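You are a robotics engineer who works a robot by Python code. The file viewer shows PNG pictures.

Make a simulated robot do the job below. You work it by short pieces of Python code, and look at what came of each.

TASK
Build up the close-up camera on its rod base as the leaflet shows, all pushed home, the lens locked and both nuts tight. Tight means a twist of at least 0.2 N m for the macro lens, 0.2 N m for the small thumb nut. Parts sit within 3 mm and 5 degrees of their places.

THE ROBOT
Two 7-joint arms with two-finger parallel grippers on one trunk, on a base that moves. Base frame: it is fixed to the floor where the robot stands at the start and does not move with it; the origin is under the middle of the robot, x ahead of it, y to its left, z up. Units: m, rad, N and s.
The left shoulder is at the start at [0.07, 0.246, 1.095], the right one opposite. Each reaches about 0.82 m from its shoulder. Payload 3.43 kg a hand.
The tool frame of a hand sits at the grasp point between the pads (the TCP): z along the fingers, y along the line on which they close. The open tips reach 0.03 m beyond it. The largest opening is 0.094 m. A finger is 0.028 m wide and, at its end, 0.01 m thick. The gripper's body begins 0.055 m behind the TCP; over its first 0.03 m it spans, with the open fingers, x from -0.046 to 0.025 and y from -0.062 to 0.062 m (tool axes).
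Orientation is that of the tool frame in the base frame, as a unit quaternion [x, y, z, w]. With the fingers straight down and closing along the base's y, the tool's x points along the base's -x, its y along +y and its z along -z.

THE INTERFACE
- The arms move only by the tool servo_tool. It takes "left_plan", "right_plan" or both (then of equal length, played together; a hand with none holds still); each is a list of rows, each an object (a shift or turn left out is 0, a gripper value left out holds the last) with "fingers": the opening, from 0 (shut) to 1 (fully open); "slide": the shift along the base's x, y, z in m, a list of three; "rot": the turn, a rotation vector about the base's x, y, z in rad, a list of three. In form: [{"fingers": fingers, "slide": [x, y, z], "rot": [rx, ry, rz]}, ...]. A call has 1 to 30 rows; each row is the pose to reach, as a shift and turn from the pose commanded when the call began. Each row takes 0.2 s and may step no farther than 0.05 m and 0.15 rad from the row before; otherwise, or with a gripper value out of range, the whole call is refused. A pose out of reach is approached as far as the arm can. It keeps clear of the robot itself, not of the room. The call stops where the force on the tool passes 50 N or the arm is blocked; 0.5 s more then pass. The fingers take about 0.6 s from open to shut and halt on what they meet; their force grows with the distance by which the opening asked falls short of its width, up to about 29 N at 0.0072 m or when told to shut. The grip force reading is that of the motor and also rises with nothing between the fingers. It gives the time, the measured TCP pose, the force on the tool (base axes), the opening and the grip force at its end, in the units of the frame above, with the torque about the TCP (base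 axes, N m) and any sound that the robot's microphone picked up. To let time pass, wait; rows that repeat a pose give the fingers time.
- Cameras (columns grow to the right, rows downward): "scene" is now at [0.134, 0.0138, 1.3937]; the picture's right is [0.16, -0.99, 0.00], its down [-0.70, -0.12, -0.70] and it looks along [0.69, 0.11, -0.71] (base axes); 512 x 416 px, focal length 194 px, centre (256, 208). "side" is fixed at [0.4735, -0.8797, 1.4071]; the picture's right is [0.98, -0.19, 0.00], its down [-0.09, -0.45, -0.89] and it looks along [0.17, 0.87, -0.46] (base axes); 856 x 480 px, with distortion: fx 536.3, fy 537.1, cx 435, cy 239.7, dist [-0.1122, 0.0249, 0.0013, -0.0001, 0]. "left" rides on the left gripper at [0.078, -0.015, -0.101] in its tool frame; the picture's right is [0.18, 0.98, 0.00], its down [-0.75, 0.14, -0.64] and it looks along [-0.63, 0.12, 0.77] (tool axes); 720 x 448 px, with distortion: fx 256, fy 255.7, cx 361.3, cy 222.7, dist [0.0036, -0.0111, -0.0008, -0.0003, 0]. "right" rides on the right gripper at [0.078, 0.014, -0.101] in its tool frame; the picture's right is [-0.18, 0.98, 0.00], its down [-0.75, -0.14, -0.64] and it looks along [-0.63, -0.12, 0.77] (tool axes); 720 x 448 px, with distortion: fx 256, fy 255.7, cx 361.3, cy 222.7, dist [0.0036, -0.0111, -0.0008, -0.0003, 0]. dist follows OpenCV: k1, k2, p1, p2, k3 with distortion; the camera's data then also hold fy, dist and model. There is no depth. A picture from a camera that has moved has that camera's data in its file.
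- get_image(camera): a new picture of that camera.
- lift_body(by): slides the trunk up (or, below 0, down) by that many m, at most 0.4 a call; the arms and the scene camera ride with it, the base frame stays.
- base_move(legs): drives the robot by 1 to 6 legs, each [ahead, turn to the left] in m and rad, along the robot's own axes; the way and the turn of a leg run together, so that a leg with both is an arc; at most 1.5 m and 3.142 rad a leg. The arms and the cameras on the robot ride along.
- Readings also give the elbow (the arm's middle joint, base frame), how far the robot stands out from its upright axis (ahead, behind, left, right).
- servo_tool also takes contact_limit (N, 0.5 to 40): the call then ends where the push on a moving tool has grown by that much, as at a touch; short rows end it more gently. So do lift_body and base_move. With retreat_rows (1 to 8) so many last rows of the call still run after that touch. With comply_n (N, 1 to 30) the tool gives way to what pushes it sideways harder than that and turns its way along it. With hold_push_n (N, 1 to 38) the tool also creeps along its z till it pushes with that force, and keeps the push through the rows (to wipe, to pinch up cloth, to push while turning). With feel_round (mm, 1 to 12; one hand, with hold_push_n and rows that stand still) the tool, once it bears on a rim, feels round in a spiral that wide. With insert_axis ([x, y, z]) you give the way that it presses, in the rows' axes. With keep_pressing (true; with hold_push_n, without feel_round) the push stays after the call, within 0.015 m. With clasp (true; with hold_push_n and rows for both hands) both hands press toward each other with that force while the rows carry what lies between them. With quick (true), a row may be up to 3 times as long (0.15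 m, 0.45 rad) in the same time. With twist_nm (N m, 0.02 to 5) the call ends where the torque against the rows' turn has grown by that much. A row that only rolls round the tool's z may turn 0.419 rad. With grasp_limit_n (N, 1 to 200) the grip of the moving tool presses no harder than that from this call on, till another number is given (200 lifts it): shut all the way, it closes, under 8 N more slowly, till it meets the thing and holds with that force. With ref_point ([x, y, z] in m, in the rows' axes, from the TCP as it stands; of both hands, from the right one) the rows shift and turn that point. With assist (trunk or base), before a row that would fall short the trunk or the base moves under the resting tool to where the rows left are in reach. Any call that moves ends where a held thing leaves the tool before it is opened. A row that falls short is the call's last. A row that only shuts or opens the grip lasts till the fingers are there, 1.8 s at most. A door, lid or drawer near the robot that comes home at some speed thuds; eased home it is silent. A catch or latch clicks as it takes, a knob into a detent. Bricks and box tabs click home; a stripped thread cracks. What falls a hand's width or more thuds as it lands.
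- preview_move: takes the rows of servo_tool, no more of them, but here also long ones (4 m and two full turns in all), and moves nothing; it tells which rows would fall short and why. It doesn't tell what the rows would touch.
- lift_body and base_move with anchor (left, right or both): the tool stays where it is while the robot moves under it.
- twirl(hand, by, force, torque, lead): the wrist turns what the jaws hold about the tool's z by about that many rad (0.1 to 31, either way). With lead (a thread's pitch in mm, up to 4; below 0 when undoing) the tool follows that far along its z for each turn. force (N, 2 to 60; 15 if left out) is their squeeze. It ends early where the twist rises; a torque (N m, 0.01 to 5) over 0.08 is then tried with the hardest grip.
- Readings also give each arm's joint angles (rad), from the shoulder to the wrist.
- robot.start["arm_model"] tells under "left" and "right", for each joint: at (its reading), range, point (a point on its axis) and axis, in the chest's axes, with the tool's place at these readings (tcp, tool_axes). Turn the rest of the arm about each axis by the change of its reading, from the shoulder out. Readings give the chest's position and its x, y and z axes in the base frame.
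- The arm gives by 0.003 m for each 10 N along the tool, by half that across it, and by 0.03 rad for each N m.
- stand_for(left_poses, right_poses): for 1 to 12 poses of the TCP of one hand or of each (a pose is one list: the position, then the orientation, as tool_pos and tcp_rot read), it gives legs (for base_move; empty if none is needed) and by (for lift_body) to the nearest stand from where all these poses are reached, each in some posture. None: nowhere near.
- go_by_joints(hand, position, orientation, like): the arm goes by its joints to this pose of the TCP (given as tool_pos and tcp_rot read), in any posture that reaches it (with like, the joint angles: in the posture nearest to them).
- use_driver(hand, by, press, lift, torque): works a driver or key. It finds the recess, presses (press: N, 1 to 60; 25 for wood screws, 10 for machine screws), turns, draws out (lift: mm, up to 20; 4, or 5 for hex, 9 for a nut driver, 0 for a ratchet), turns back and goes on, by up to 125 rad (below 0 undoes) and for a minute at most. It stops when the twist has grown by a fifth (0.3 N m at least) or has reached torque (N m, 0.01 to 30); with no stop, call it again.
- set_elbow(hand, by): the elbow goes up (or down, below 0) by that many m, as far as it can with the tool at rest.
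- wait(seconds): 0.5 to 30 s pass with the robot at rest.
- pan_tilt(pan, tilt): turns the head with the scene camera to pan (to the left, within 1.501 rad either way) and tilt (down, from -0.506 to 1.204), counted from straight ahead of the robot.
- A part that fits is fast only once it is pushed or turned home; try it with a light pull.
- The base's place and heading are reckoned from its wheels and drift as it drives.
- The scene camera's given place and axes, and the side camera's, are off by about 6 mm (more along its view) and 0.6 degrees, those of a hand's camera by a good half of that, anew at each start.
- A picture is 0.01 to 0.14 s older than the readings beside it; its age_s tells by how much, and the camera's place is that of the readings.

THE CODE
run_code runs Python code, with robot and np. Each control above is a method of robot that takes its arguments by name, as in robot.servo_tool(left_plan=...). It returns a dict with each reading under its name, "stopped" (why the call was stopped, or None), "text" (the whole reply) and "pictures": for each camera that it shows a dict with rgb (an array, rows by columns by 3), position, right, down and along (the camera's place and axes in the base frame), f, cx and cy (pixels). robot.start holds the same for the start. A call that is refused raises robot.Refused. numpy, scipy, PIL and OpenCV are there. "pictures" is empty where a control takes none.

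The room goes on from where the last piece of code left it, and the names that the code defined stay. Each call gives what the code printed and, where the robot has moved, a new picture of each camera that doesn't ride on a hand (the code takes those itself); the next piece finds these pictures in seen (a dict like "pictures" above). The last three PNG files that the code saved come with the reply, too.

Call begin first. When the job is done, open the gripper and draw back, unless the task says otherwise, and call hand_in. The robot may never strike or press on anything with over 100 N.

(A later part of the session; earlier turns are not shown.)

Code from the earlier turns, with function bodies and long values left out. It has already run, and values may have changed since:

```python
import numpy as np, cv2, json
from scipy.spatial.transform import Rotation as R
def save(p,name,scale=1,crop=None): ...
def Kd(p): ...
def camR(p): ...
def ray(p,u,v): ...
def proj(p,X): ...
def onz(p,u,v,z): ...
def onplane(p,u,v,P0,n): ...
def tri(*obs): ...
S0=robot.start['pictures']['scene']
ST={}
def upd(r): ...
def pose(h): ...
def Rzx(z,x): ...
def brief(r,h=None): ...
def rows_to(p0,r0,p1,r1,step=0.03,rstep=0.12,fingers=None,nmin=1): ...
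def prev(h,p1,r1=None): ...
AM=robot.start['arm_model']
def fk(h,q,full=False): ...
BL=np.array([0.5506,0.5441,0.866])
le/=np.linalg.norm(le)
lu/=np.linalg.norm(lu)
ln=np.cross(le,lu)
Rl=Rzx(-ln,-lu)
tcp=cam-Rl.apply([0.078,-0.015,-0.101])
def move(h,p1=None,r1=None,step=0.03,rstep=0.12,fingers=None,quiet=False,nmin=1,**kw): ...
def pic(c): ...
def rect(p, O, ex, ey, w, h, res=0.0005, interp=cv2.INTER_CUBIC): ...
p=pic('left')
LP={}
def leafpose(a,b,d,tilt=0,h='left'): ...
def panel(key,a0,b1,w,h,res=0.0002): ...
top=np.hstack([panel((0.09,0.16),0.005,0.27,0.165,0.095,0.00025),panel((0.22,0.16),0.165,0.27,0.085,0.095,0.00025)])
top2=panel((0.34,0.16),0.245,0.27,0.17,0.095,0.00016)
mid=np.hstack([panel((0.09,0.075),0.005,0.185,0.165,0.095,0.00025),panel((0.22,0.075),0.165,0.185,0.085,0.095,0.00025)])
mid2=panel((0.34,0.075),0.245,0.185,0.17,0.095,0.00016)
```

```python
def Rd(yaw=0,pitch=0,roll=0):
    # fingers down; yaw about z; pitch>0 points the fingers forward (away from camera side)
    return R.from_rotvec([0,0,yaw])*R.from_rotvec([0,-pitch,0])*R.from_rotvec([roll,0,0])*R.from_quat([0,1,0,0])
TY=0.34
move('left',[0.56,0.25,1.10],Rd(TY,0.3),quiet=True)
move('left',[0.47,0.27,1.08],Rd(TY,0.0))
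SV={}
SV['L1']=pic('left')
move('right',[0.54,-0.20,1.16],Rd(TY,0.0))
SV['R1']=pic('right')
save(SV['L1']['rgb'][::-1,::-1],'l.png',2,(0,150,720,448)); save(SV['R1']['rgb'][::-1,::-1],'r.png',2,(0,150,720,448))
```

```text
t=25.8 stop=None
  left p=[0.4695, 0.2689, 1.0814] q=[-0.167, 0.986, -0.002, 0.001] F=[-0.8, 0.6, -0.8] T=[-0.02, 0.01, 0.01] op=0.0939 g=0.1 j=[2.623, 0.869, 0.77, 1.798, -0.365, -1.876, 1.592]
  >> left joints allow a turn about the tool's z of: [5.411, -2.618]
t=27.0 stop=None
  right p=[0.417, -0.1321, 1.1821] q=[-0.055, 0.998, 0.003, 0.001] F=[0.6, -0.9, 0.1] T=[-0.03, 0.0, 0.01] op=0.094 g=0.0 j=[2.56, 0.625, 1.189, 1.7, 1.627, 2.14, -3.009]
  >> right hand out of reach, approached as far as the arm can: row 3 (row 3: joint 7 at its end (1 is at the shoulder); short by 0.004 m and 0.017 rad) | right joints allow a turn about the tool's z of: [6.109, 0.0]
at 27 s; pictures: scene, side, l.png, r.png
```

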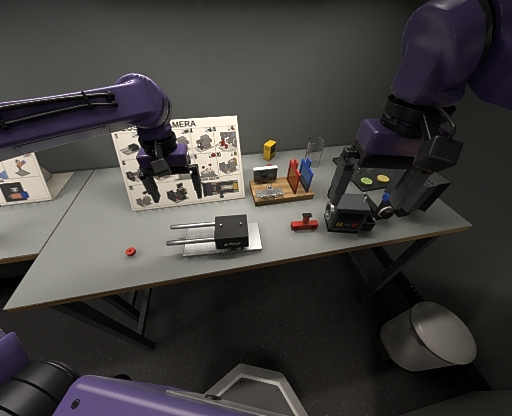

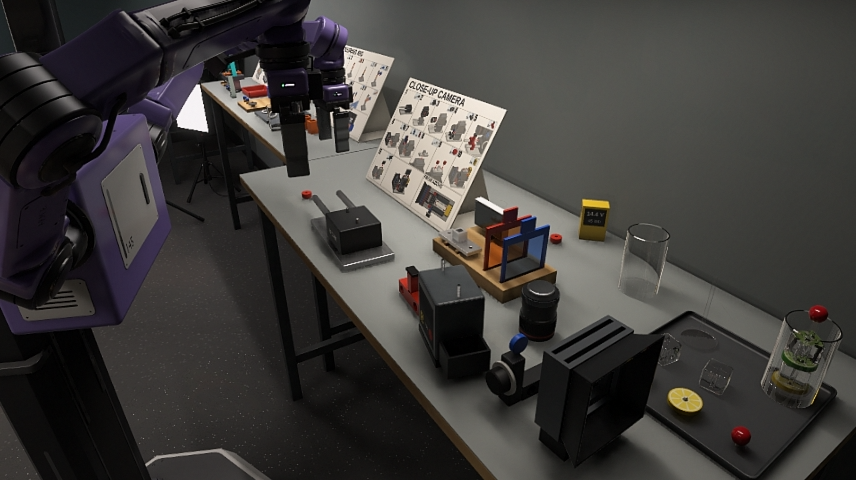

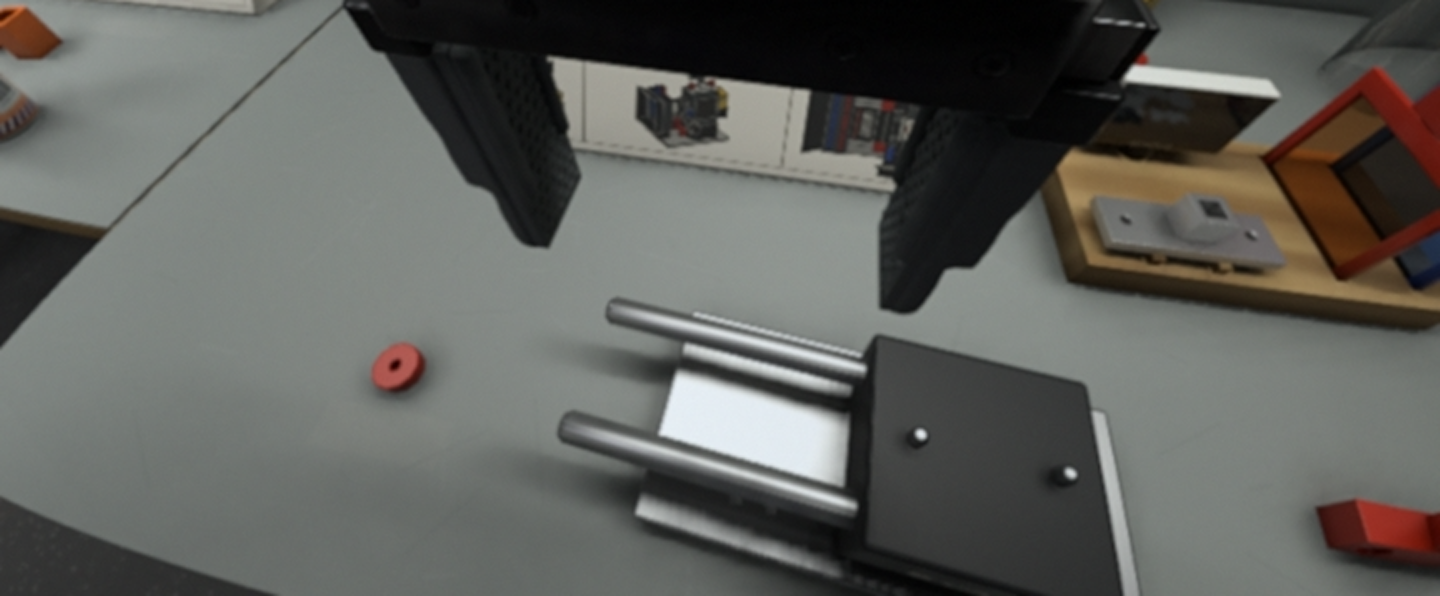

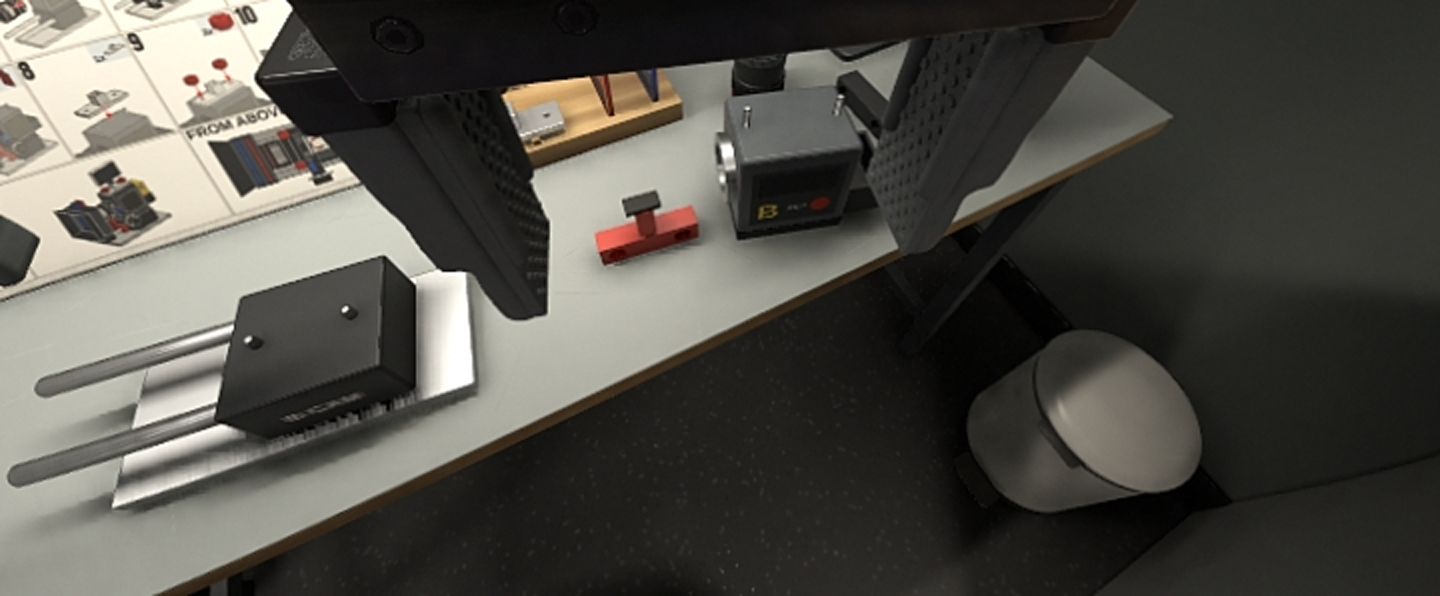

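```python
from scipy.optimize import least_squares
def chest():
    return np.array(ST['chest position']),np.array(ST['chest axes']).T
def rodr(a,t):
    K=np.array([[0,-a[2],a[1]],[a[2],0,-a[0]],[-a[1],a[0],0]]); return np.eye(3)+np.sin(t)*K+(1-np.cos(t))*K@K
MD={h:dict(ax=[np.array(a)/np.linalg.norm(a) for a in AM[h]['axis']],pt=[np.array(p) for p in AM[h]['point']],at=np.array(AM[h]['at']),rg=np.array(AM[h]['range']),tcp=np.array(AM[h]['tcp']),A=R.from_matrix(np.array(AM[h]['tool_axes']).T).as_matrix()) for h in AM}
def fk(h,q,full=False):
    m=MD[h]; Rm=np.eye(3); t=np.zeros(3); pts=[]; axs=[]
    for i in range(7):
        a=m['ax'][i]; p=m['pt'][i]
        pts.append(Rm@p+t); axs.append(Rm@a)
        Ri=rodr(a,q[i]-m['at'][i]); t=Rm@(p-Ri@p)+t; Rm=Rm@Ri
    P=Rm@m['tcp']+t; A=Rm@m['A']
    return (P,A,np.array(pts),np.array(axs)) if full else (P,A)
def ik(h,p,r,q0,ch=None,iters=60,center=0.0):
    c,C=chest() if ch is None else ch
    pt=C.T@(np.array(p)-c); At=C.T@r.as_matrix(); q=np.array(q0,float); rg=MD[h]['rg']
    for it in range(iters):
        P,A,pts,axs=fk(h,q,True)
        e=np.r_[pt-P,0.3*R.from_matrix(At@A.T).as_rotvec()]
        J=np.vstack([np.cross(axs,P-pts).T,0.3*axs.T])
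        Ji=J.T@np.linalg.inv(J@J.T+1e-4*np.eye(6))
        dq=Ji@e
        if center and it<iters-8:
            g=1/(q-rg[:,0]+0.05)**2-1/(rg[:,1]-q+0.05)**2
            dq+=np.clip((np.eye(7)-Ji@J)@g*center,-0.1,0.1)
        n=np.abs(dq).max()
        if n>0.4: dq*=0.4/n
        q=np.clip(q+dq,rg[:,0],rg[:,1])
        if np.linalg.norm(e)<1e-4 and not center: break
    P,A,pts,axs=fk(h,q,True)
    err=np.linalg.norm(np.r_[pt-P,0.3*R.from_matrix(At@A.T).as_rotvec()])
    return q,err,np.min(np.minimum(q-rg[:,0],rg[:,1]-q)),(pts@C.T+c)
def iksols(h,p,r,n=30,ch=None,show=True):
    rg=MD[h]['rg']; rs=np.random.RandomState(0); out=[]
    for i in range(n):
        q,e,m,pts=ik(h,p,r,rs.uniform(rg[:,0],rg[:,1]),ch,iters=50,center=0.05)
        if e<2e-3 and not any(np.abs(q-o[0]).max()<0.5 for o in out): out.append((q,m,pts))
    out.sort(key=lambda o:-o[1])
    if show:
        for q,m,pts in out: print(np.round(q,2),'margin %.2f'%m,'elbow',np.round(pts[3],2),'wrist',np.round(pts[5],2))
    return out
import time; t=time.time()
o=iksols('right',[0.54,-0.2,1.13],Rd(TY)); print(time.time()-t)
print(ST['right_joint angles'],ST['trunk travel left (down, up)'],ST['chest position'])
```

```text
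[ 2.39  0.55  1.    1.36 -0.22 -2.04  0.98] margin 0.58 elbow [ 0.26 -0.38  1.27] wrist [ 0.54 -0.2   1.32]
[2.16 0.63 1.36 1.35 1.18 2.28 2.7 ] margin 0.30 elbow [ 0.28 -0.39  1.23] wrist [ 0.54 -0.2   1.32]
[-0.93  2.52 -1.86  1.36 -0.3  -2.22  1.16] margin 0.04 elbow [ 0.28 -0.39  1.24] wrist [ 0.54 -0.2   1.32]
[-0.93  2.52 -1.87  1.36  1.27  2.22  2.72] margin 0.04 elbow [ 0.28 -0.39  1.24] wrist [ 0.54 -0.2   1.32]
1.7152163982391357
[2.56, 0.625, 1.189, 1.7, 1.627, 2.14, -3.009] [-0.675, 0.165] [-0.0002, -0.0, 1.0934]
at 27 s; pictures: none, as the robot has not moved
```

```python
move('right',[0.42,-0.22,1.24],pose('right')[1])
pt=[0.47,-0.25,1.22]
q,e,m,pts=ik('right',pt,Rd(TY),[2.39,0.55,1.,1.36,-0.22,-2.04,0.98],center=0.05); print(q,e,m)
try:
    r=upd(robot.go_by_joints(hand='right',position=pt,orientation=Rd(TY).as_quat().tolist(),like=q.tolist())); brief(r)
except robot.Refused as ex: print('refused',ex)
```

```text
t=27.7 stop=None
  right p=[0.4169, -0.1338, 1.1845] q=[-0.054, 0.999, 0.003, 0.002] F=[0.0, 0.2, -0.2] T=[-0.01, 0.02, 0.03] op=0.094 g=0.1 j=[2.566, 0.628, 1.183, 1.698, 1.623, 2.145, -3.018]
  >> right hand out of reach, approached as far as the arm can: row 1 (row 1: joint 7 at its end (1 is at the shoulder); short by 0.023 m and 0.0 rad) | right joints allow a turn about the tool's z of: [6.109, 0.0]
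[ 2.5882  0.7143  1.0604  1.4327  0.0497 -2.4261  1.2239] 1.6988116614767922e-16 0.378857332505218
t=33.3 stop=None
  left p=[0.4695, 0.2687, 1.0814] q=[-0.168, 0.986, 0.001, -0.001] F=[0.4, -1.0, -0.8] T=[0.04, 0.01, 0.0] op=0.0939 g=0.0 j=[2.623, 0.864, 0.77, 1.792, -0.356, -1.883, 1.593]
  right p=[0.4706, -0.2503, 1.2208] q=[-0.17, 0.985, 0.0, -0.001] F=[0.1, -0.7, 0.7] T=[0.04, -0.01, 0.02] op=0.094 g=0.1 j=[2.663, 0.682, 0.944, 1.44, 0.054, -2.342, 1.126]
at 33 s; pictures: scene, side
```

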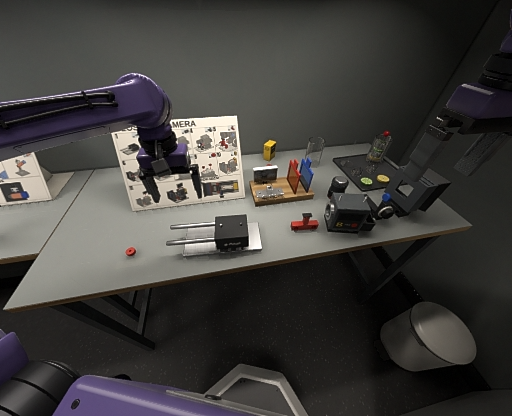

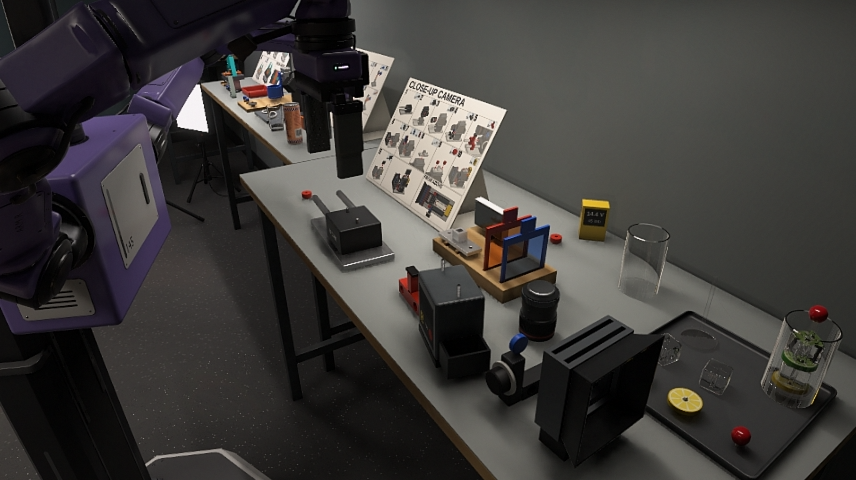

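```python
def snap(c,key=None,w=0.5):
    if w: upd(robot.wait(seconds=w))
    p=pic(c); p['tp']=pose(c)[0].copy() if c in('left','right') else None; p['t']=ST['time_s']; p['cam']=c
    if c in('left','right'): p['op']=ST[c+'_opening']; p['tq']=pose(c)[1]
    if key: SV[key]=p
    return p
def show(p,name,scale=2,crop=(0,0,720,300)):
    # unrotated crop; pixel = crop0 + shown/scale
    save(p,name,scale,crop)
move('right',[0.60,-0.18,1.09],Rd(TY)); show(snap('right','R2'),'a.png')
move('right',[0.65,-0.33,1.10],Rd(TY)); show(snap('right','R3'),'b.png')
move('right',[0.70,-0.03,1.08],Rd(TY)); show(snap('right','R4'),'c.png')
```

```text
t=35.3 stop=None
  right p=[0.5993, -0.1805, 1.0887] q=[-0.168, 0.986, -0.001, -0.001] F=[-0.3, -0.2, -0.6] T=[0.01, 0.02, 0.01] op=0.094 g=0.0 j=[2.189, 0.403, 1.049, 1.096, -0.304, -1.995, 0.881]
  >> right joints allow a turn about the tool's z of: [2.793, -4.538]
t=37.6 stop=None
  right p=[0.6494, -0.3303, 1.102] q=[-0.168, 0.986, 0.0, 0.0] F=[0.1, -1.3, -0.6] T=[-0.03, 0.02, 0.01] op=0.094 g=0.0 j=[2.051, 0.382, 1.018, 0.536, -0.25, -2.224, 0.534]
  >> right joints allow a turn about the tool's z of: [2.618, -3.84]
t=39.7 stop=None
  right p=[0.6671, -0.2105, 1.0906] q=[-0.169, 0.986, 0.0, 0.001] F=[0.6, -0.6, 0.8] T=[0.03, 0.02, -0.01] op=0.094 g=0.1 j=[1.944, 0.052, 1.004, 0.241, -0.134, -2.278, 0.644]
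  >> right hand out of reach, approached as far as the arm can: row 5 (row 5: the arm is stretched; short by 0.019 m and 0.0 rad) | right joints allow a turn about the tool's z of: [2.443, -3.665]
at 40 s; pictures: scene, side, a.png, b.png, c.png
```

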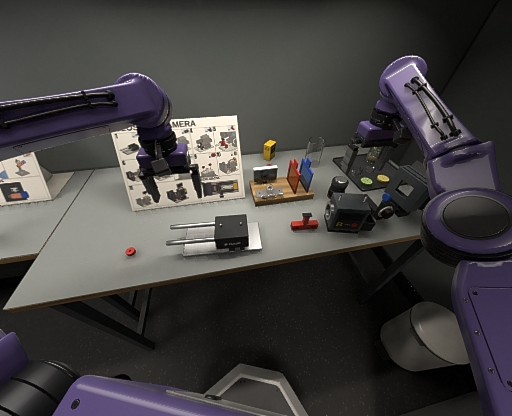

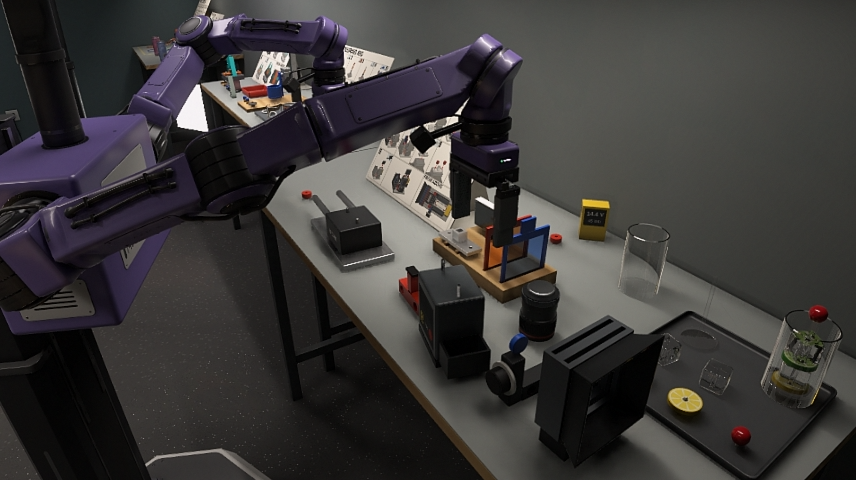

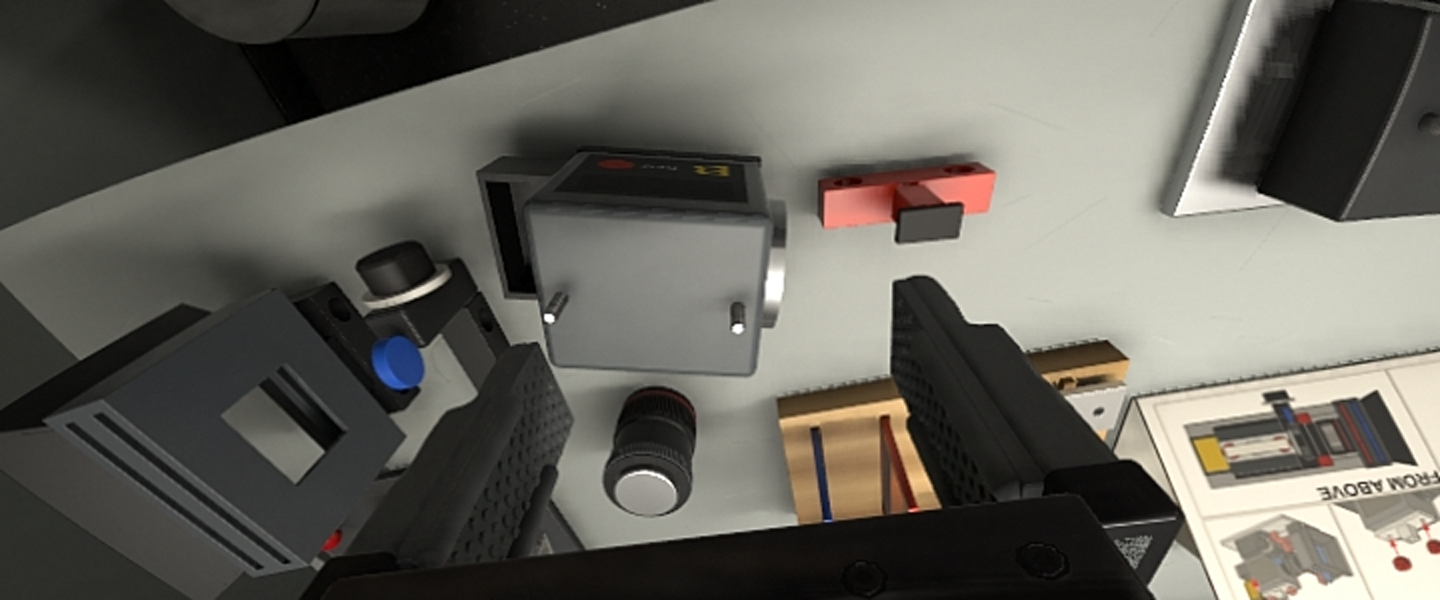

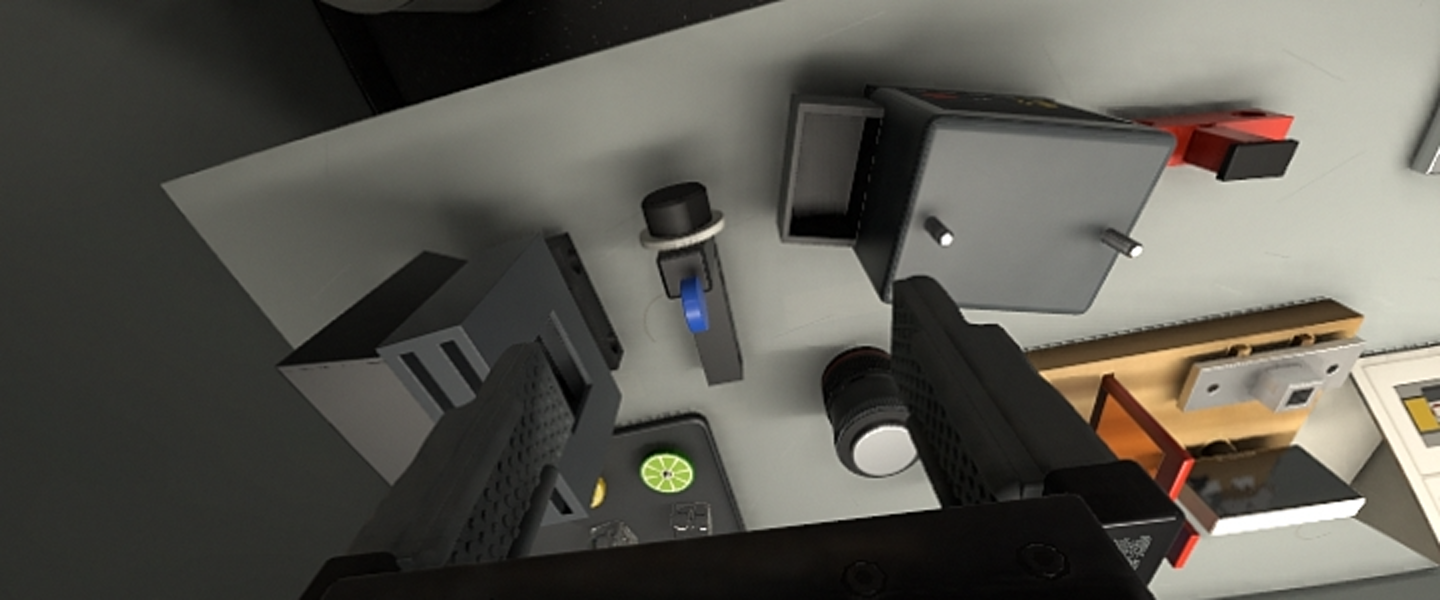

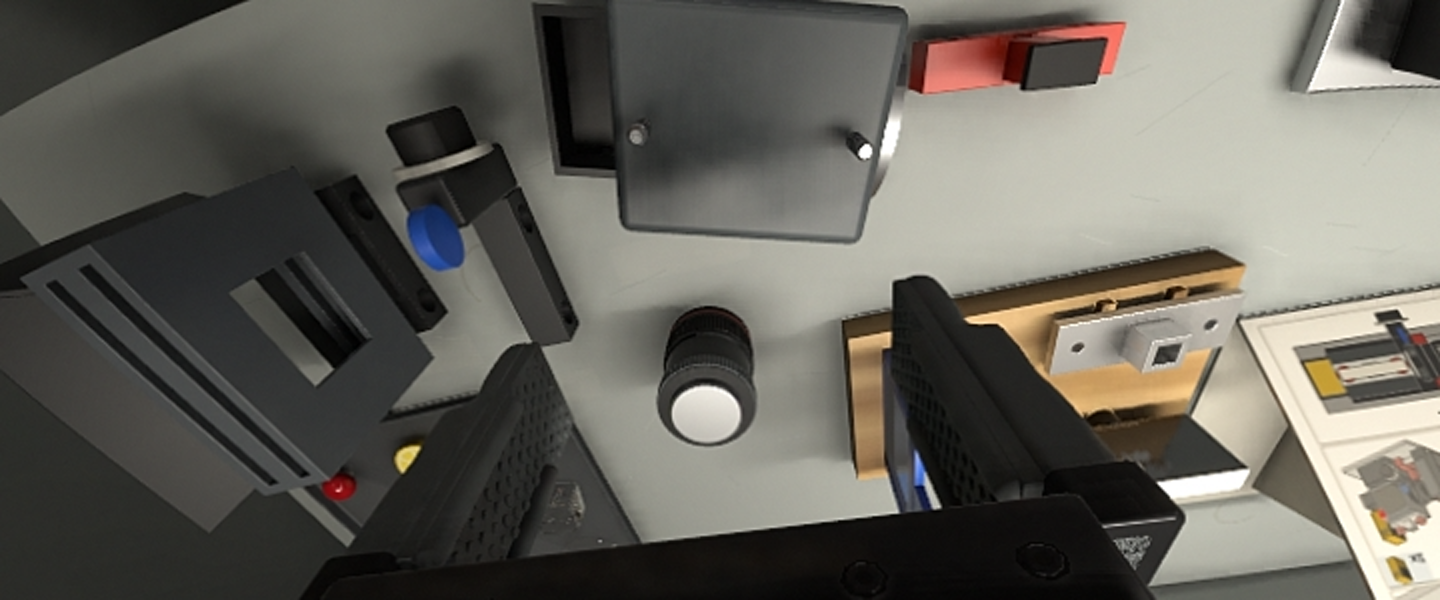

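```python
def T2(*a,s=2):
    obs=[(SV[k],(u+0.5)/s-0.5,(v+0.5)/s-0.5) for k,u,v in a]; X,e=tri(*obs); return X,e
for n,a in dict(
 studB=[('R2',549,318),('R3',946,238),('R4',637,133)],
 studF=[('R2',738,328),('R3',1136,249),('R4',866,151)],
 topNB=[('R2',527,210),('R3',932,122)],
 topNF=[('R2',769,221),('R3',1174,137)],
 topFB=[('R2',549,367),('R3',890,302),('R4',622,228)],
 topFF=[('R2',755,376),('R3',1087,313),('R4',860,243)],
 pockN=[('R2',478,173),('R3',792,96),('R4',532,4)],
 pockF=[('R2',506,297),('R3',780,240),('R4',556,173)],
 botNB=[('R2',583,149),('R3',866,86)],
 lens=[('R2',645,492),('R3',884,450),('R4',706,413)],
 supTL=[('R2',962,204),('R3',1298,141),('R4',1107,39)],
 supTR=[('R2',896,243),('R3',1224,181),('R4',1024,90)],
 supbar=[('R2',996,171),('R3',1293,116),('R4',1126,22)],
 supbar2=[('R2',823,228),('R4',919,93)],
 matteTopN=[('R2',47,422),('R3',378,351),('R4',22,279)],
 matteTopN2=[('R2',84,395),('R3',460,325),('R4',91,245)],
 matteBotN=[('R2',274,289),('R3',543,233),('R4',294,167)],
 matteBotF=[('R2',405,437),('R3',620,398),('R4',433,356)],
 matteTopF2=[('R2',308,565),('R4',332,478)],
 ffend=[('R3',742,378),('R4',571,339)],
 ffend2=[('R3',709,385),('R4',534,346)],
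 ffblue=[('R2',398,363),('R3',695,305),('R4',435,238)],
 plateh1=[('R3',1213,387),('R4',1077,348)],
 plateh2=[('R3',1333,367),('R4',1211,325),('R2',1099,411)],
 socket=[('R3',1299,397),('R4',1167,353)],
 tray=[('R2',1130,358),('R3',1363,317),('R4',1245,265)],
 tray2=[('R2',779,416),('R4',847,336)],
 baseplate=[('R2',1176,214),('R3',1430,174),('R4',1309,92)],
 ).items(): print(n,*T2(*a))
print('table corner',tri((SV['R3'],81,92),(SV['R1'],719-1170/2,447-150-117/2)))
```

```text
studB [ 0.6235 -0.2468  0.9989] [0.7, 1.0, 1.4]
studF [ 0.6161 -0.1714  0.9996] [0.6, 0.3, 0.8]
topNB [ 0.5907 -0.2599  0.9758] [0.1, 0.1]
topNF [ 0.5799 -0.1654  0.9764] [0.2, 0.2]
topFB [ 0.6583 -0.2529  0.9829] [1.2, 0.7, 0.8]
topFF [ 0.6513 -0.1566  0.9775] [0.7, 0.6, 0.5]
pockN [ 0.5976 -0.3045  0.9054] [1.7, 1.4, 1.2]
pockF [ 0.6618 -0.2963  0.9097] [0.6, 0.6, 1.1]
botNB [ 0.5893 -0.2615  0.8639] [0.1, 0.1]
lens [ 0.7685 -0.2061  0.949 ] [1.1, 1.4, 1.4]
supTL [ 0.5712 -0.0713  0.9331] [1.1, 0.4, 1.1]
supTR [ 0.5928 -0.0961  0.9349] [1.1, 0.7, 0.7]
supbar [ 0.5611 -0.0413  0.8911] [0.9, 0.5, 1.0]
supbar2 [ 0.6026 -0.1238  0.8909] [0.1, 0.1]
matteTopN [ 0.6981 -0.4668  1.0153] [0.1, 1.2, 1.4]
matteTopN2 [ 0.6781 -0.4303  1.0186] [3.8, 1.8, 3.0]
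matteBotN [ 0.6786 -0.4274  0.9078] [1.4, 1.0, 1.6]
matteBotF [ 0.7853 -0.3824  0.9035] [0.8, 2.5, 2.5]
matteTopF2 [ 0.7784 -0.3774  1.0204] [1.0, 1.0]
ffend [ 0.7695 -0.2978  0.8837] [1.2, 1.2]
ffend2 [ 0.7758 -0.3211  0.8887] [1.3, 1.3]
ffblue [ 0.6854 -0.3394  0.9558] [0.5, 1.1, 1.0]
plateh1 [0.7121 0.0202 0.9088] [0.2, 0.2]
plateh2 [0.6831 0.0877 0.9118] [0.1, 1.0, 1.0]
socket [0.6976 0.0539 0.9325] [1.0, 1.0]
tray [0.6516 0.0999 0.8937] [1.5, 1.3, 0.7]
tray2 [ 0.7337 -0.119   0.8921] [0.3, 0.3]
baseplate [0.567  0.075  0.8841] [1.8, 1.0, 0.9]
table corner (array([ 0.7041, -0.6786,  0.8543]), [1.1, 1.1])
at 40 s; pictures: none, as the robot has not moved
```

```python
move('right',[0.45,-0.25,1.12],Rd(0.1),quiet=True)
move('left',[0.42,0.27,1.12],Rd(0.0),quiet=True)
r=upd(robot.lift_body(by=0.1)); brief(r); print(ST['stands out'],ST['robot x, y, heading'])
r=upd(robot.pan_tilt(pan=0.34,tilt=1.2))
p=pic('scene'); save(p,'a.png',2)
for uv in [(8,306),(471,226),(200,276)]: print(onz(S0,*uv,0.866))
```

```text
t=45.8 stop=None
  left p=[0.4197, 0.2708, 1.2196] q=[-0.001, 1.0, -0.004, -0.002] F=[0.4, 1.0, -0.8] T=[-0.01, 0.0, 0.0] op=0.0939 g=0.0 j=[2.731, 0.983, 0.85, 1.899, -0.222, -2.098, 1.45]
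  right p=[0.4497, -0.25, 1.2193] q=[-0.05, 0.999, 0.002, 0.002] F=[-0.8, 0.5, 0.7] T=[-0.02, 0.0, -0.01] op=0.094 g=0.0 j=[2.623, 0.878, 0.913, 1.794, -0.25, -2.046, 1.316]
[0.502, 0.272, 0.553, 0.533] [-0.0006, -0.0006, 0.003]
[0.198  0.6644 0.866 ]
[ 0.6808 -0.6572  0.866 ]
[0.3534 0.2108 0.866 ]
at 47 s; pictures: scene, side, a.png
```

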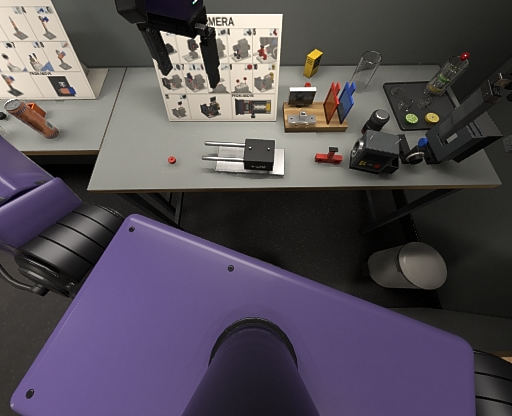

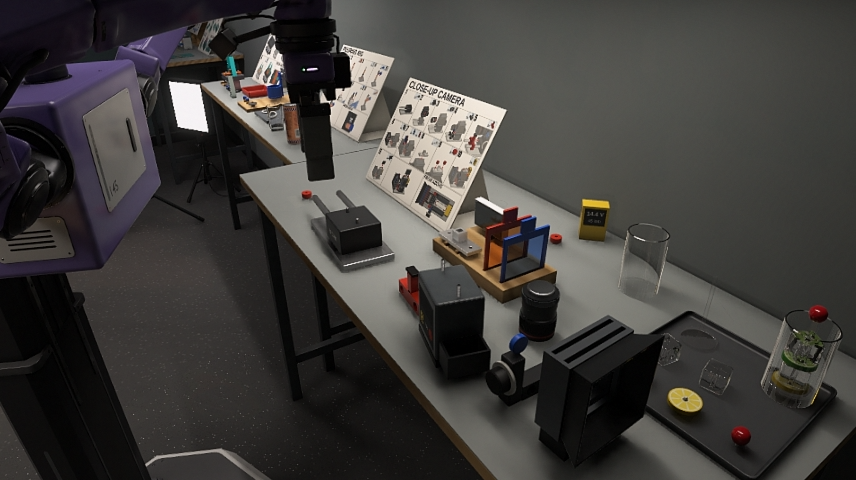

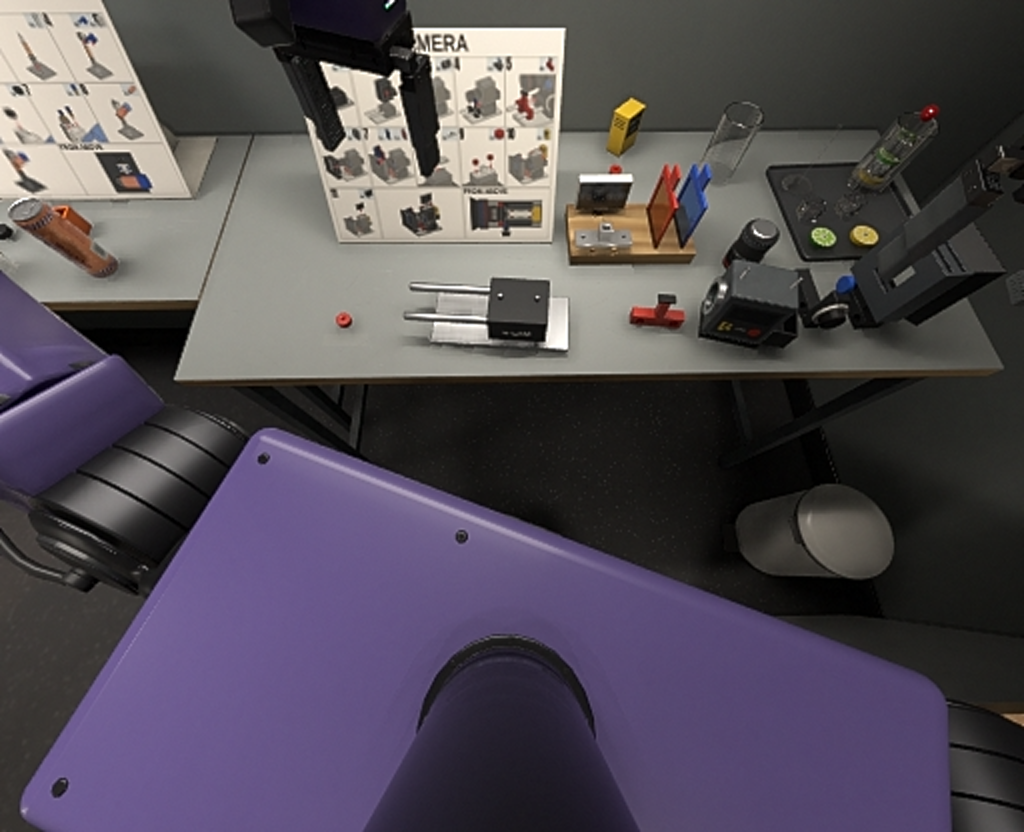

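```python
r=upd(robot.base_move(legs=[[0,0.347],[0.15,0]])); brief(r); print(ST['stands out'],ST['robot x, y, heading'],ST['chest position'],ST['chest axes'])
r=upd(robot.pan_tilt(pan=-0.15,tilt=0.95))
```

```text
t=50.2 stop=None
  left p=[0.4473, 0.4439, 1.2191] q=[-0.168, 0.986, -0.002, 0.001] F=[-0.6, 0.1, 0.1] T=[-0.01, 0.02, -0.02] op=0.0939 g=0.1 j=[2.733, 0.981, 0.848, 1.901, -0.225, -2.096, 1.45]
  right p=[0.6464, -0.0383, 1.2199] q=[-0.217, 0.976, 0.001, 0.002] F=[-0.1, 0.3, -0.3] T=[0.01, 0.01, 0.01] op=0.094 g=0.1 j=[2.627, 0.874, 0.909, 1.794, -0.246, -2.046, 1.316]
[0.5, 0.272, 0.553, 0.533] [0.1415, 0.0526, 0.34] [0.14, 0.0497, 1.1931] [[0.9439, 0.3302, 0.001], [-0.3302, 0.9439, -0.0001], [-0.0009, -0.0002, 1.0]]
at 52 s; pictures: scene, side
```

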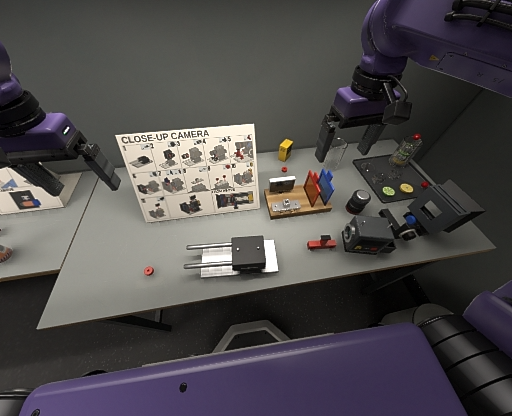

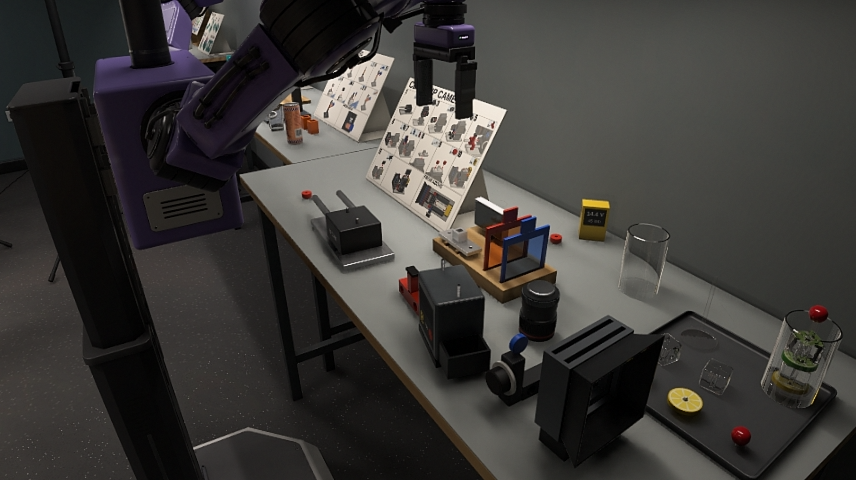

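```python
CAMT={'left':np.array([0.078,-0.015,-0.101]),'right':np.array([0.078,0.014,-0.101])}
def camR_tool(h):
    p=snap(h,w=0); return (pose(h)[1].inv().as_matrix()@camR(p))
CAMR={h:camR_tool(h) for h in('left','right')}; print(CAMR)
HP=np.array([[x,y,0.03] for x in(-.014,.014) for y in(-.057,.057)]+[[x,y,z] for x in(-.046,.025) for y in(-.065,.065) for z in(-.055,-.085)]+[[x,y,-.135] for x in(-.05,.05) for y in(-.06,.06)]+[[x,y,z] for x in(.06,.105) for y in(-.04,.04) for z in(-.075,-.125)])
def viewpose(h,T,dirv,dist,xhint,pix=(361,105)):
    # camera at T+dirv*dist, T at pixel pix, tool x roughly along xhint
    dirv=np.array(dirv,float); dirv/=np.linalg.norm(dirv)
    v=CAMR[h]@np.array([(pix[0]-361.3)/256,(pix[1]-222.7)/256,1]); v/=np.linalg.norm(v)
    Rt=Rzx(-dirv,xhint)*Rzx(v,[1,0,0]).inv()
    return np.array(T)+dirv*dist-Rt.apply(CAMT[h]),Rt
def handpts(p,r): return p+r.apply(HP)
def simpath(h,poses,q=None,verbose=True):
    q=np.array(ST[h+'_joint angles']) if q is None else q; p0,r0=pose(h)
    for p1,r1 in poses:
        mm=9;ee=0
        for k in range(1,6):
            pp=p0+(p1-p0)*k/5; rr=R.from_rotvec((r1*r0.inv()).as_rotvec()*k/5)*r0
            q,e,m,pts=ik(h,pp,rr,q,iters=16,center=0.01); mm=min(mm,m); ee=max(ee,e)
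        hp=handpts(p1,r1)
        if verbose: print(np.round(p1,3),'q',np.round(q,2),'m %.2f e %.3f'%(mm,ee),'leaf %.3f zmin %.3f'%(((hp-BL)@ln).min(),hp[:,2].min()),'elb',np.round(pts[3],2))
        p0,r0=p1,r1
    return q
T=BL+le*0.32+lu*0.13
def dvec(up,side): return (R.from_rotvec(-le*up)*R.from_rotvec(lu*side)).apply(ln)
print(dvec(0.3,0),dvec(0,0.3))
Z=np.array([0,0,1.])
PS=[]
for up,side,roll,dist,pix in [(0.3,0.3,0,0.26,(361,105)),(0.3,0.3,0.8,0.26,(361,105)),(0.3,0.3,1.5,0.26,(361,105)),(0.0,0.6,1.2,0.25,(361,105)),(0.7,0.2,0.6,0.3,(361,105)),(0.7,0.0,-0.6,0.3,(361,105)),(0.3,0.1,-1.3,0.25,(361,105)),(0.1,0.5,-0.6,0.25,(450,105)),(0.1,0.2,0,0.2,(361,105)),(0.1,0.1,0,0.32,(280,105))]:
    d=dvec(up,side); xh=R.from_rotvec(d*roll).apply(-lu)
    PS.append(viewpose('right',T,d,dist,xh,pix))
simpath('right',PS)
```

```text
{'left': array([[ 0.1834, -0.7549, -0.6297],
       [ 0.983 ,  0.1397,  0.1187],
       [-0.0016, -0.6408,  0.7677]]), 'right': array([[-0.1841, -0.7541, -0.6304],
       [ 0.9829, -0.1407, -0.1186],
       [ 0.0007, -0.6415,  0.7672]])}
[-0.6453 -0.2395  0.7254] [-0.6781 -0.5669  0.4677]
[0.685 0.204 1.111] q [ 2.04  0.57  1.25  1.76 -1.19 -1.11  1.24] m 0.51 e 0.000 leaf 0.063 zmin 1.068 elb [ 0.55 -0.21  1.3 ]
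[0.657 0.231 1.111] q [ 2.05  0.4   1.27  1.76 -1.3  -1.34  0.81] m 0.76 e 0.000 leaf 0.073 zmin 1.059 elb [ 0.55 -0.16  1.31]
[0.628 0.237 1.094] q [ 2.03  0.33  1.27  1.89 -1.51 -1.47  0.46] m 0.63 e 0.000 leaf 0.093 zmin 1.033 elb [ 0.55 -0.14  1.31]
[0.639 0.194 1.067] q [ 1.81  0.74  1.29  2.19 -2.15 -1.1   0.66] m 0.33 e 0.000 leaf 0.087 zmin 1.005 elb [ 0.56 -0.25  1.24]
[0.701 0.249 1.166] q [ 2.02  0.1   1.32  1.01 -0.57 -1.84  0.64] m 0.47 e 0.000 leaf 0.055 zmin 1.131 elb [ 0.54 -0.07  1.31]
[0.705 0.223 1.162] q [ 2.18  0.24  1.1   1.23 -0.47 -1.5   1.81] m 0.52 e 0.000 leaf 0.069 zmin 1.118 elb [ 0.53 -0.12  1.35]
[0.666 0.179 1.075] q [ 1.87  0.77  1.3   2.06 -1.79 -1.02  2.93] m 0.08 e 0.000 leaf 0.074 zmin 1.013 elb [ 0.56 -0.26  1.25]
[0.701 0.134 1.047] q [ 1.82  0.87  1.31  1.94 -1.45 -0.99  1.61] m 0.36 e 0.000 leaf 0.049 zmin 0.991 elb [ 0.55 -0.28  1.24]
[0.696 0.231 1.065] q [ 1.88  0.5   1.27  1.78 -1.68 -1.11  1.62] m 0.60 e 0.000 leaf 0.027 zmin 1.026 elb [ 0.57 -0.18  1.27]
[0.593 0.218 1.145] q [ 2.    0.66  1.41  2.15 -1.65 -1.15  1.8 ] m 0.37 e 0.000 leaf 0.148 zmin 1.099 elb [ 0.55 -0.23  1.29]
at 52 s; pictures: none, as the robot has not moved
```

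```python
CAL={'left':[],'right':[]}
for up,side,roll,dist,pix in [(0.3,0.3,0,0.26,(361,105)),(0.3,0.3,0.8,0.26,(361,105)),(0.3,0.3,1.5,0.26,(361,105)),(0.05,0.5,1.2,0.25,(361,105)),(0.7,0.2,0.6,0.3,(361,105)),(0.7,0.0,-0.6,0.3,(361,105)),(0.35,0.1,-1.1,0.26,(361,105)),(0.2,0.4,-0.5,0.26,(450,105)),(0.1,0.2,0,0.22,(361,105)),(0.1,0.1,0,0.32,(280,105))]:
    d=dvec(up,side); xh=R.from_rotvec(d*roll).apply(-lu)
    p_,r_=viewpose('right',T,d,dist,xh,pix)
    r=move('right',p_,r_,quiet=True)
    if r['stopped'] or 'short' in r['text']: brief(r,'right'); break
    CAL['right'].append(snap('right',w=0.7))
brief(r,'right')
ims=[rect(p,BL+lu*0.31-le*0.01,le,-lu,0.44,0.32,0.001) for p in CAL['right']]
while len(ims)%3: ims.append(ims[0]*0)
save(np.vstack([np.hstack(ims[i:i+3]) for i in range(0,len(ims),3)]),'a.png')
```

```text
t=77.1 stop=None
  right p=[0.591, 0.2177, 1.1444] q=[-0.249, 0.878, 0.251, 0.323] F=[0.3, 0.4, -0.3] T=[0.01, -0.02, 0.01] op=0.094 g=0.1 j=[2.693, 0.325, 0.782, 2.15, -1.614, -0.463, 1.873]
  >> right joints allow a turn about the tool's z of: [1.047, -5.411]
at 78 s; pictures: scene, side, a.png
```

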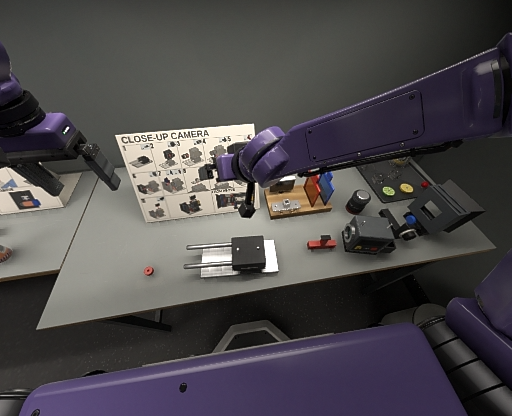

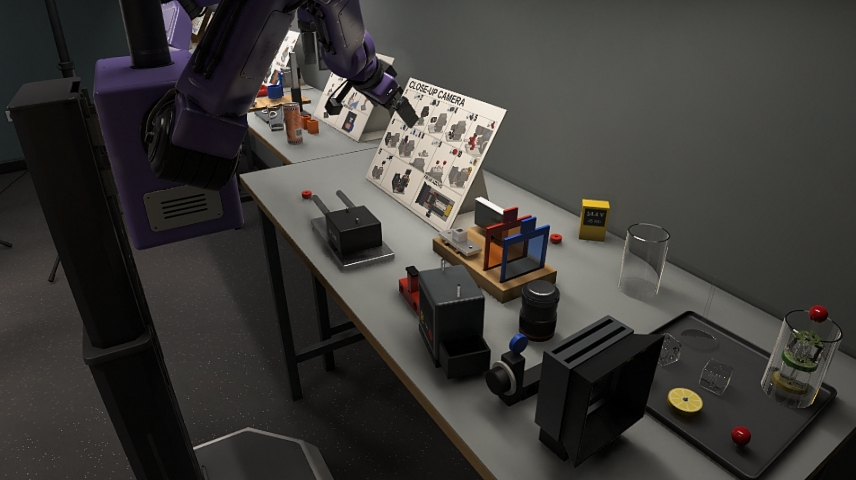

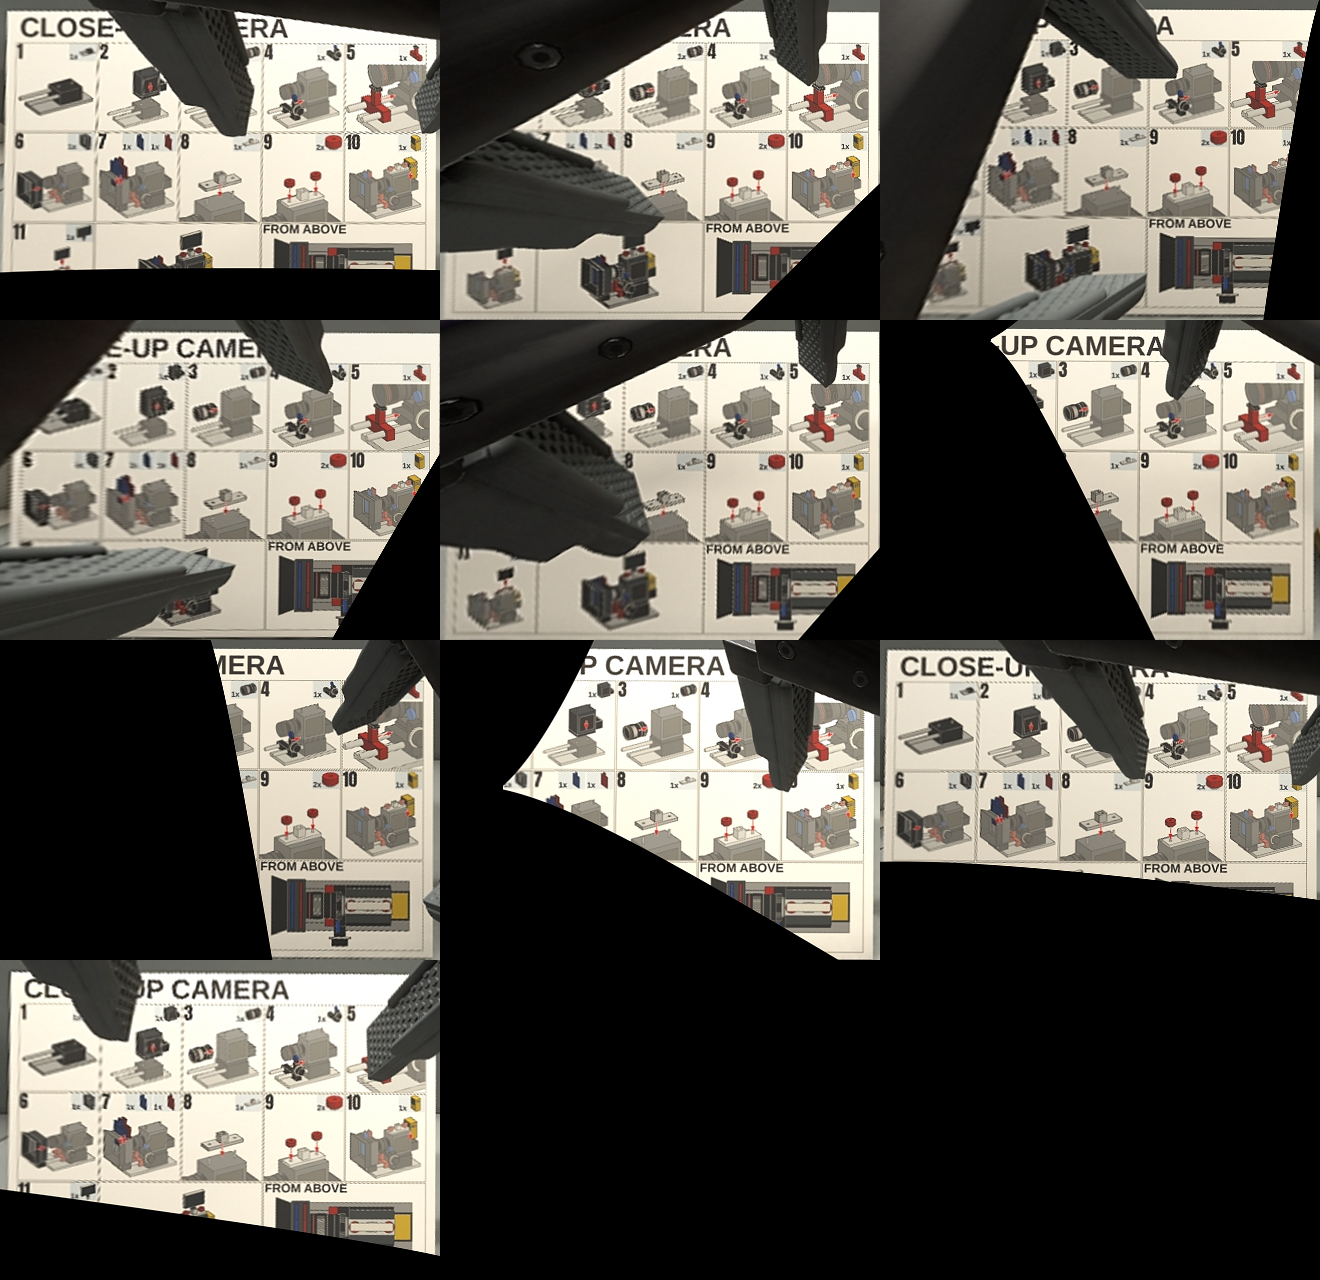

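```python
move('right',[0.58,-0.15,1.18],Rd(TY))
T=BL+le*0.16+lu*0.13
VL=[(0.3,0.0,0,0.26,(361,105)),(0.3,0.0,0.8,0.26,(361,105)),(0.35,0.0,1.3,0.26,(361,105)),(0.7,0.0,0.6,0.3,(361,105)),(0.7,0.0,-0.6,0.3,(361,105)),(0.35,-0.1,-1.3,0.26,(361,105)),(0.2,-0.5,-0.7,0.26,(361,105)),(0.15,-0.2,0,0.23,(361,105)),(0.2,0.3,0,0.28,(280,105))]
PS=[]
for up,side,roll,dist,pix in VL:
    d=dvec(up,side); xh=R.from_rotvec(d*roll).apply(-lu)
    PS.append(viewpose('left',T,d,dist,xh,pix))
simpath('left',PS)
```

```text
t=81.0 stop=None
  right p=[0.5797, -0.1488, 1.1781] q=[-0.172, 0.985, 0.003, 0.0] F=[-0.5, -0.5, 0.8] T=[-0.02, 0.0, 0.0] op=0.094 g=0.0 j=[2.749, 1.443, 0.935, 2.185, -0.162, -2.489, 1.742]
  >> right joints allow a turn about the tool's z of: [1.222, -4.887]
[0.605 0.404 1.116] q [ 2.12  0.87  1.2   1.92 -1.22 -1.43  1.48] m 0.43 e 0.000 leaf 0.086 zmin 1.081 elb [0.23 0.56 1.29]
[0.578 0.429 1.101] q [ 2.07  1.14  1.21  2.09 -1.4  -1.2   2.09] m 0.42 e 0.000 leaf 0.085 zmin 1.043 elb [0.17 0.59 1.25]
[0.565 0.432 1.089] q [ 2.    1.26  1.23  2.19 -1.55 -1.1   2.58] m 0.33 e 0.000 leaf 0.084 zmin 1.029 elb [0.14 0.59 1.23]
[0.624 0.439 1.162] q [ 2.09  0.75  1.28  1.45 -0.65 -1.72  1.78] m 0.45 e 0.000 leaf 0.069 zmin 1.118 elb [0.26 0.54 1.3 ]
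[0.653 0.391 1.166] q [ 2.05  0.43  1.3   1.24 -0.62 -2.03  0.87] m 0.83 e 0.000 leaf 0.059 zmin 1.127 elb [0.33 0.48 1.31]
[0.603 0.36  1.104] q [ 2.02  0.7   1.28  1.98 -1.35 -1.7   0.55] m 0.53 e 0.000 leaf 0.077 zmin 1.046 elb [0.28 0.53 1.29]
[0.578 0.43  1.101] q [ 1.88  1.22  1.4   2.09 -1.38 -1.13  0.27] m 0.43 e 0.000 leaf 0.072 zmin 1.054 elb [0.15 0.59 1.22]
[0.604 0.426 1.085] q [ 1.9   1.09  1.32  2.03 -1.5  -1.16  1.21] m 0.43 e 0.000 leaf 0.053 zmin 1.045 elb [0.19 0.59 1.24]
[0.575 0.372 1.124] q [ 2.25  0.48  1.08  1.89 -0.98 -2.01  2.23] m 0.46 e 0.000 leaf 0.102 zmin 1.075 elb [0.29 0.48 1.35]
at 81 s; pictures: scene, side
```

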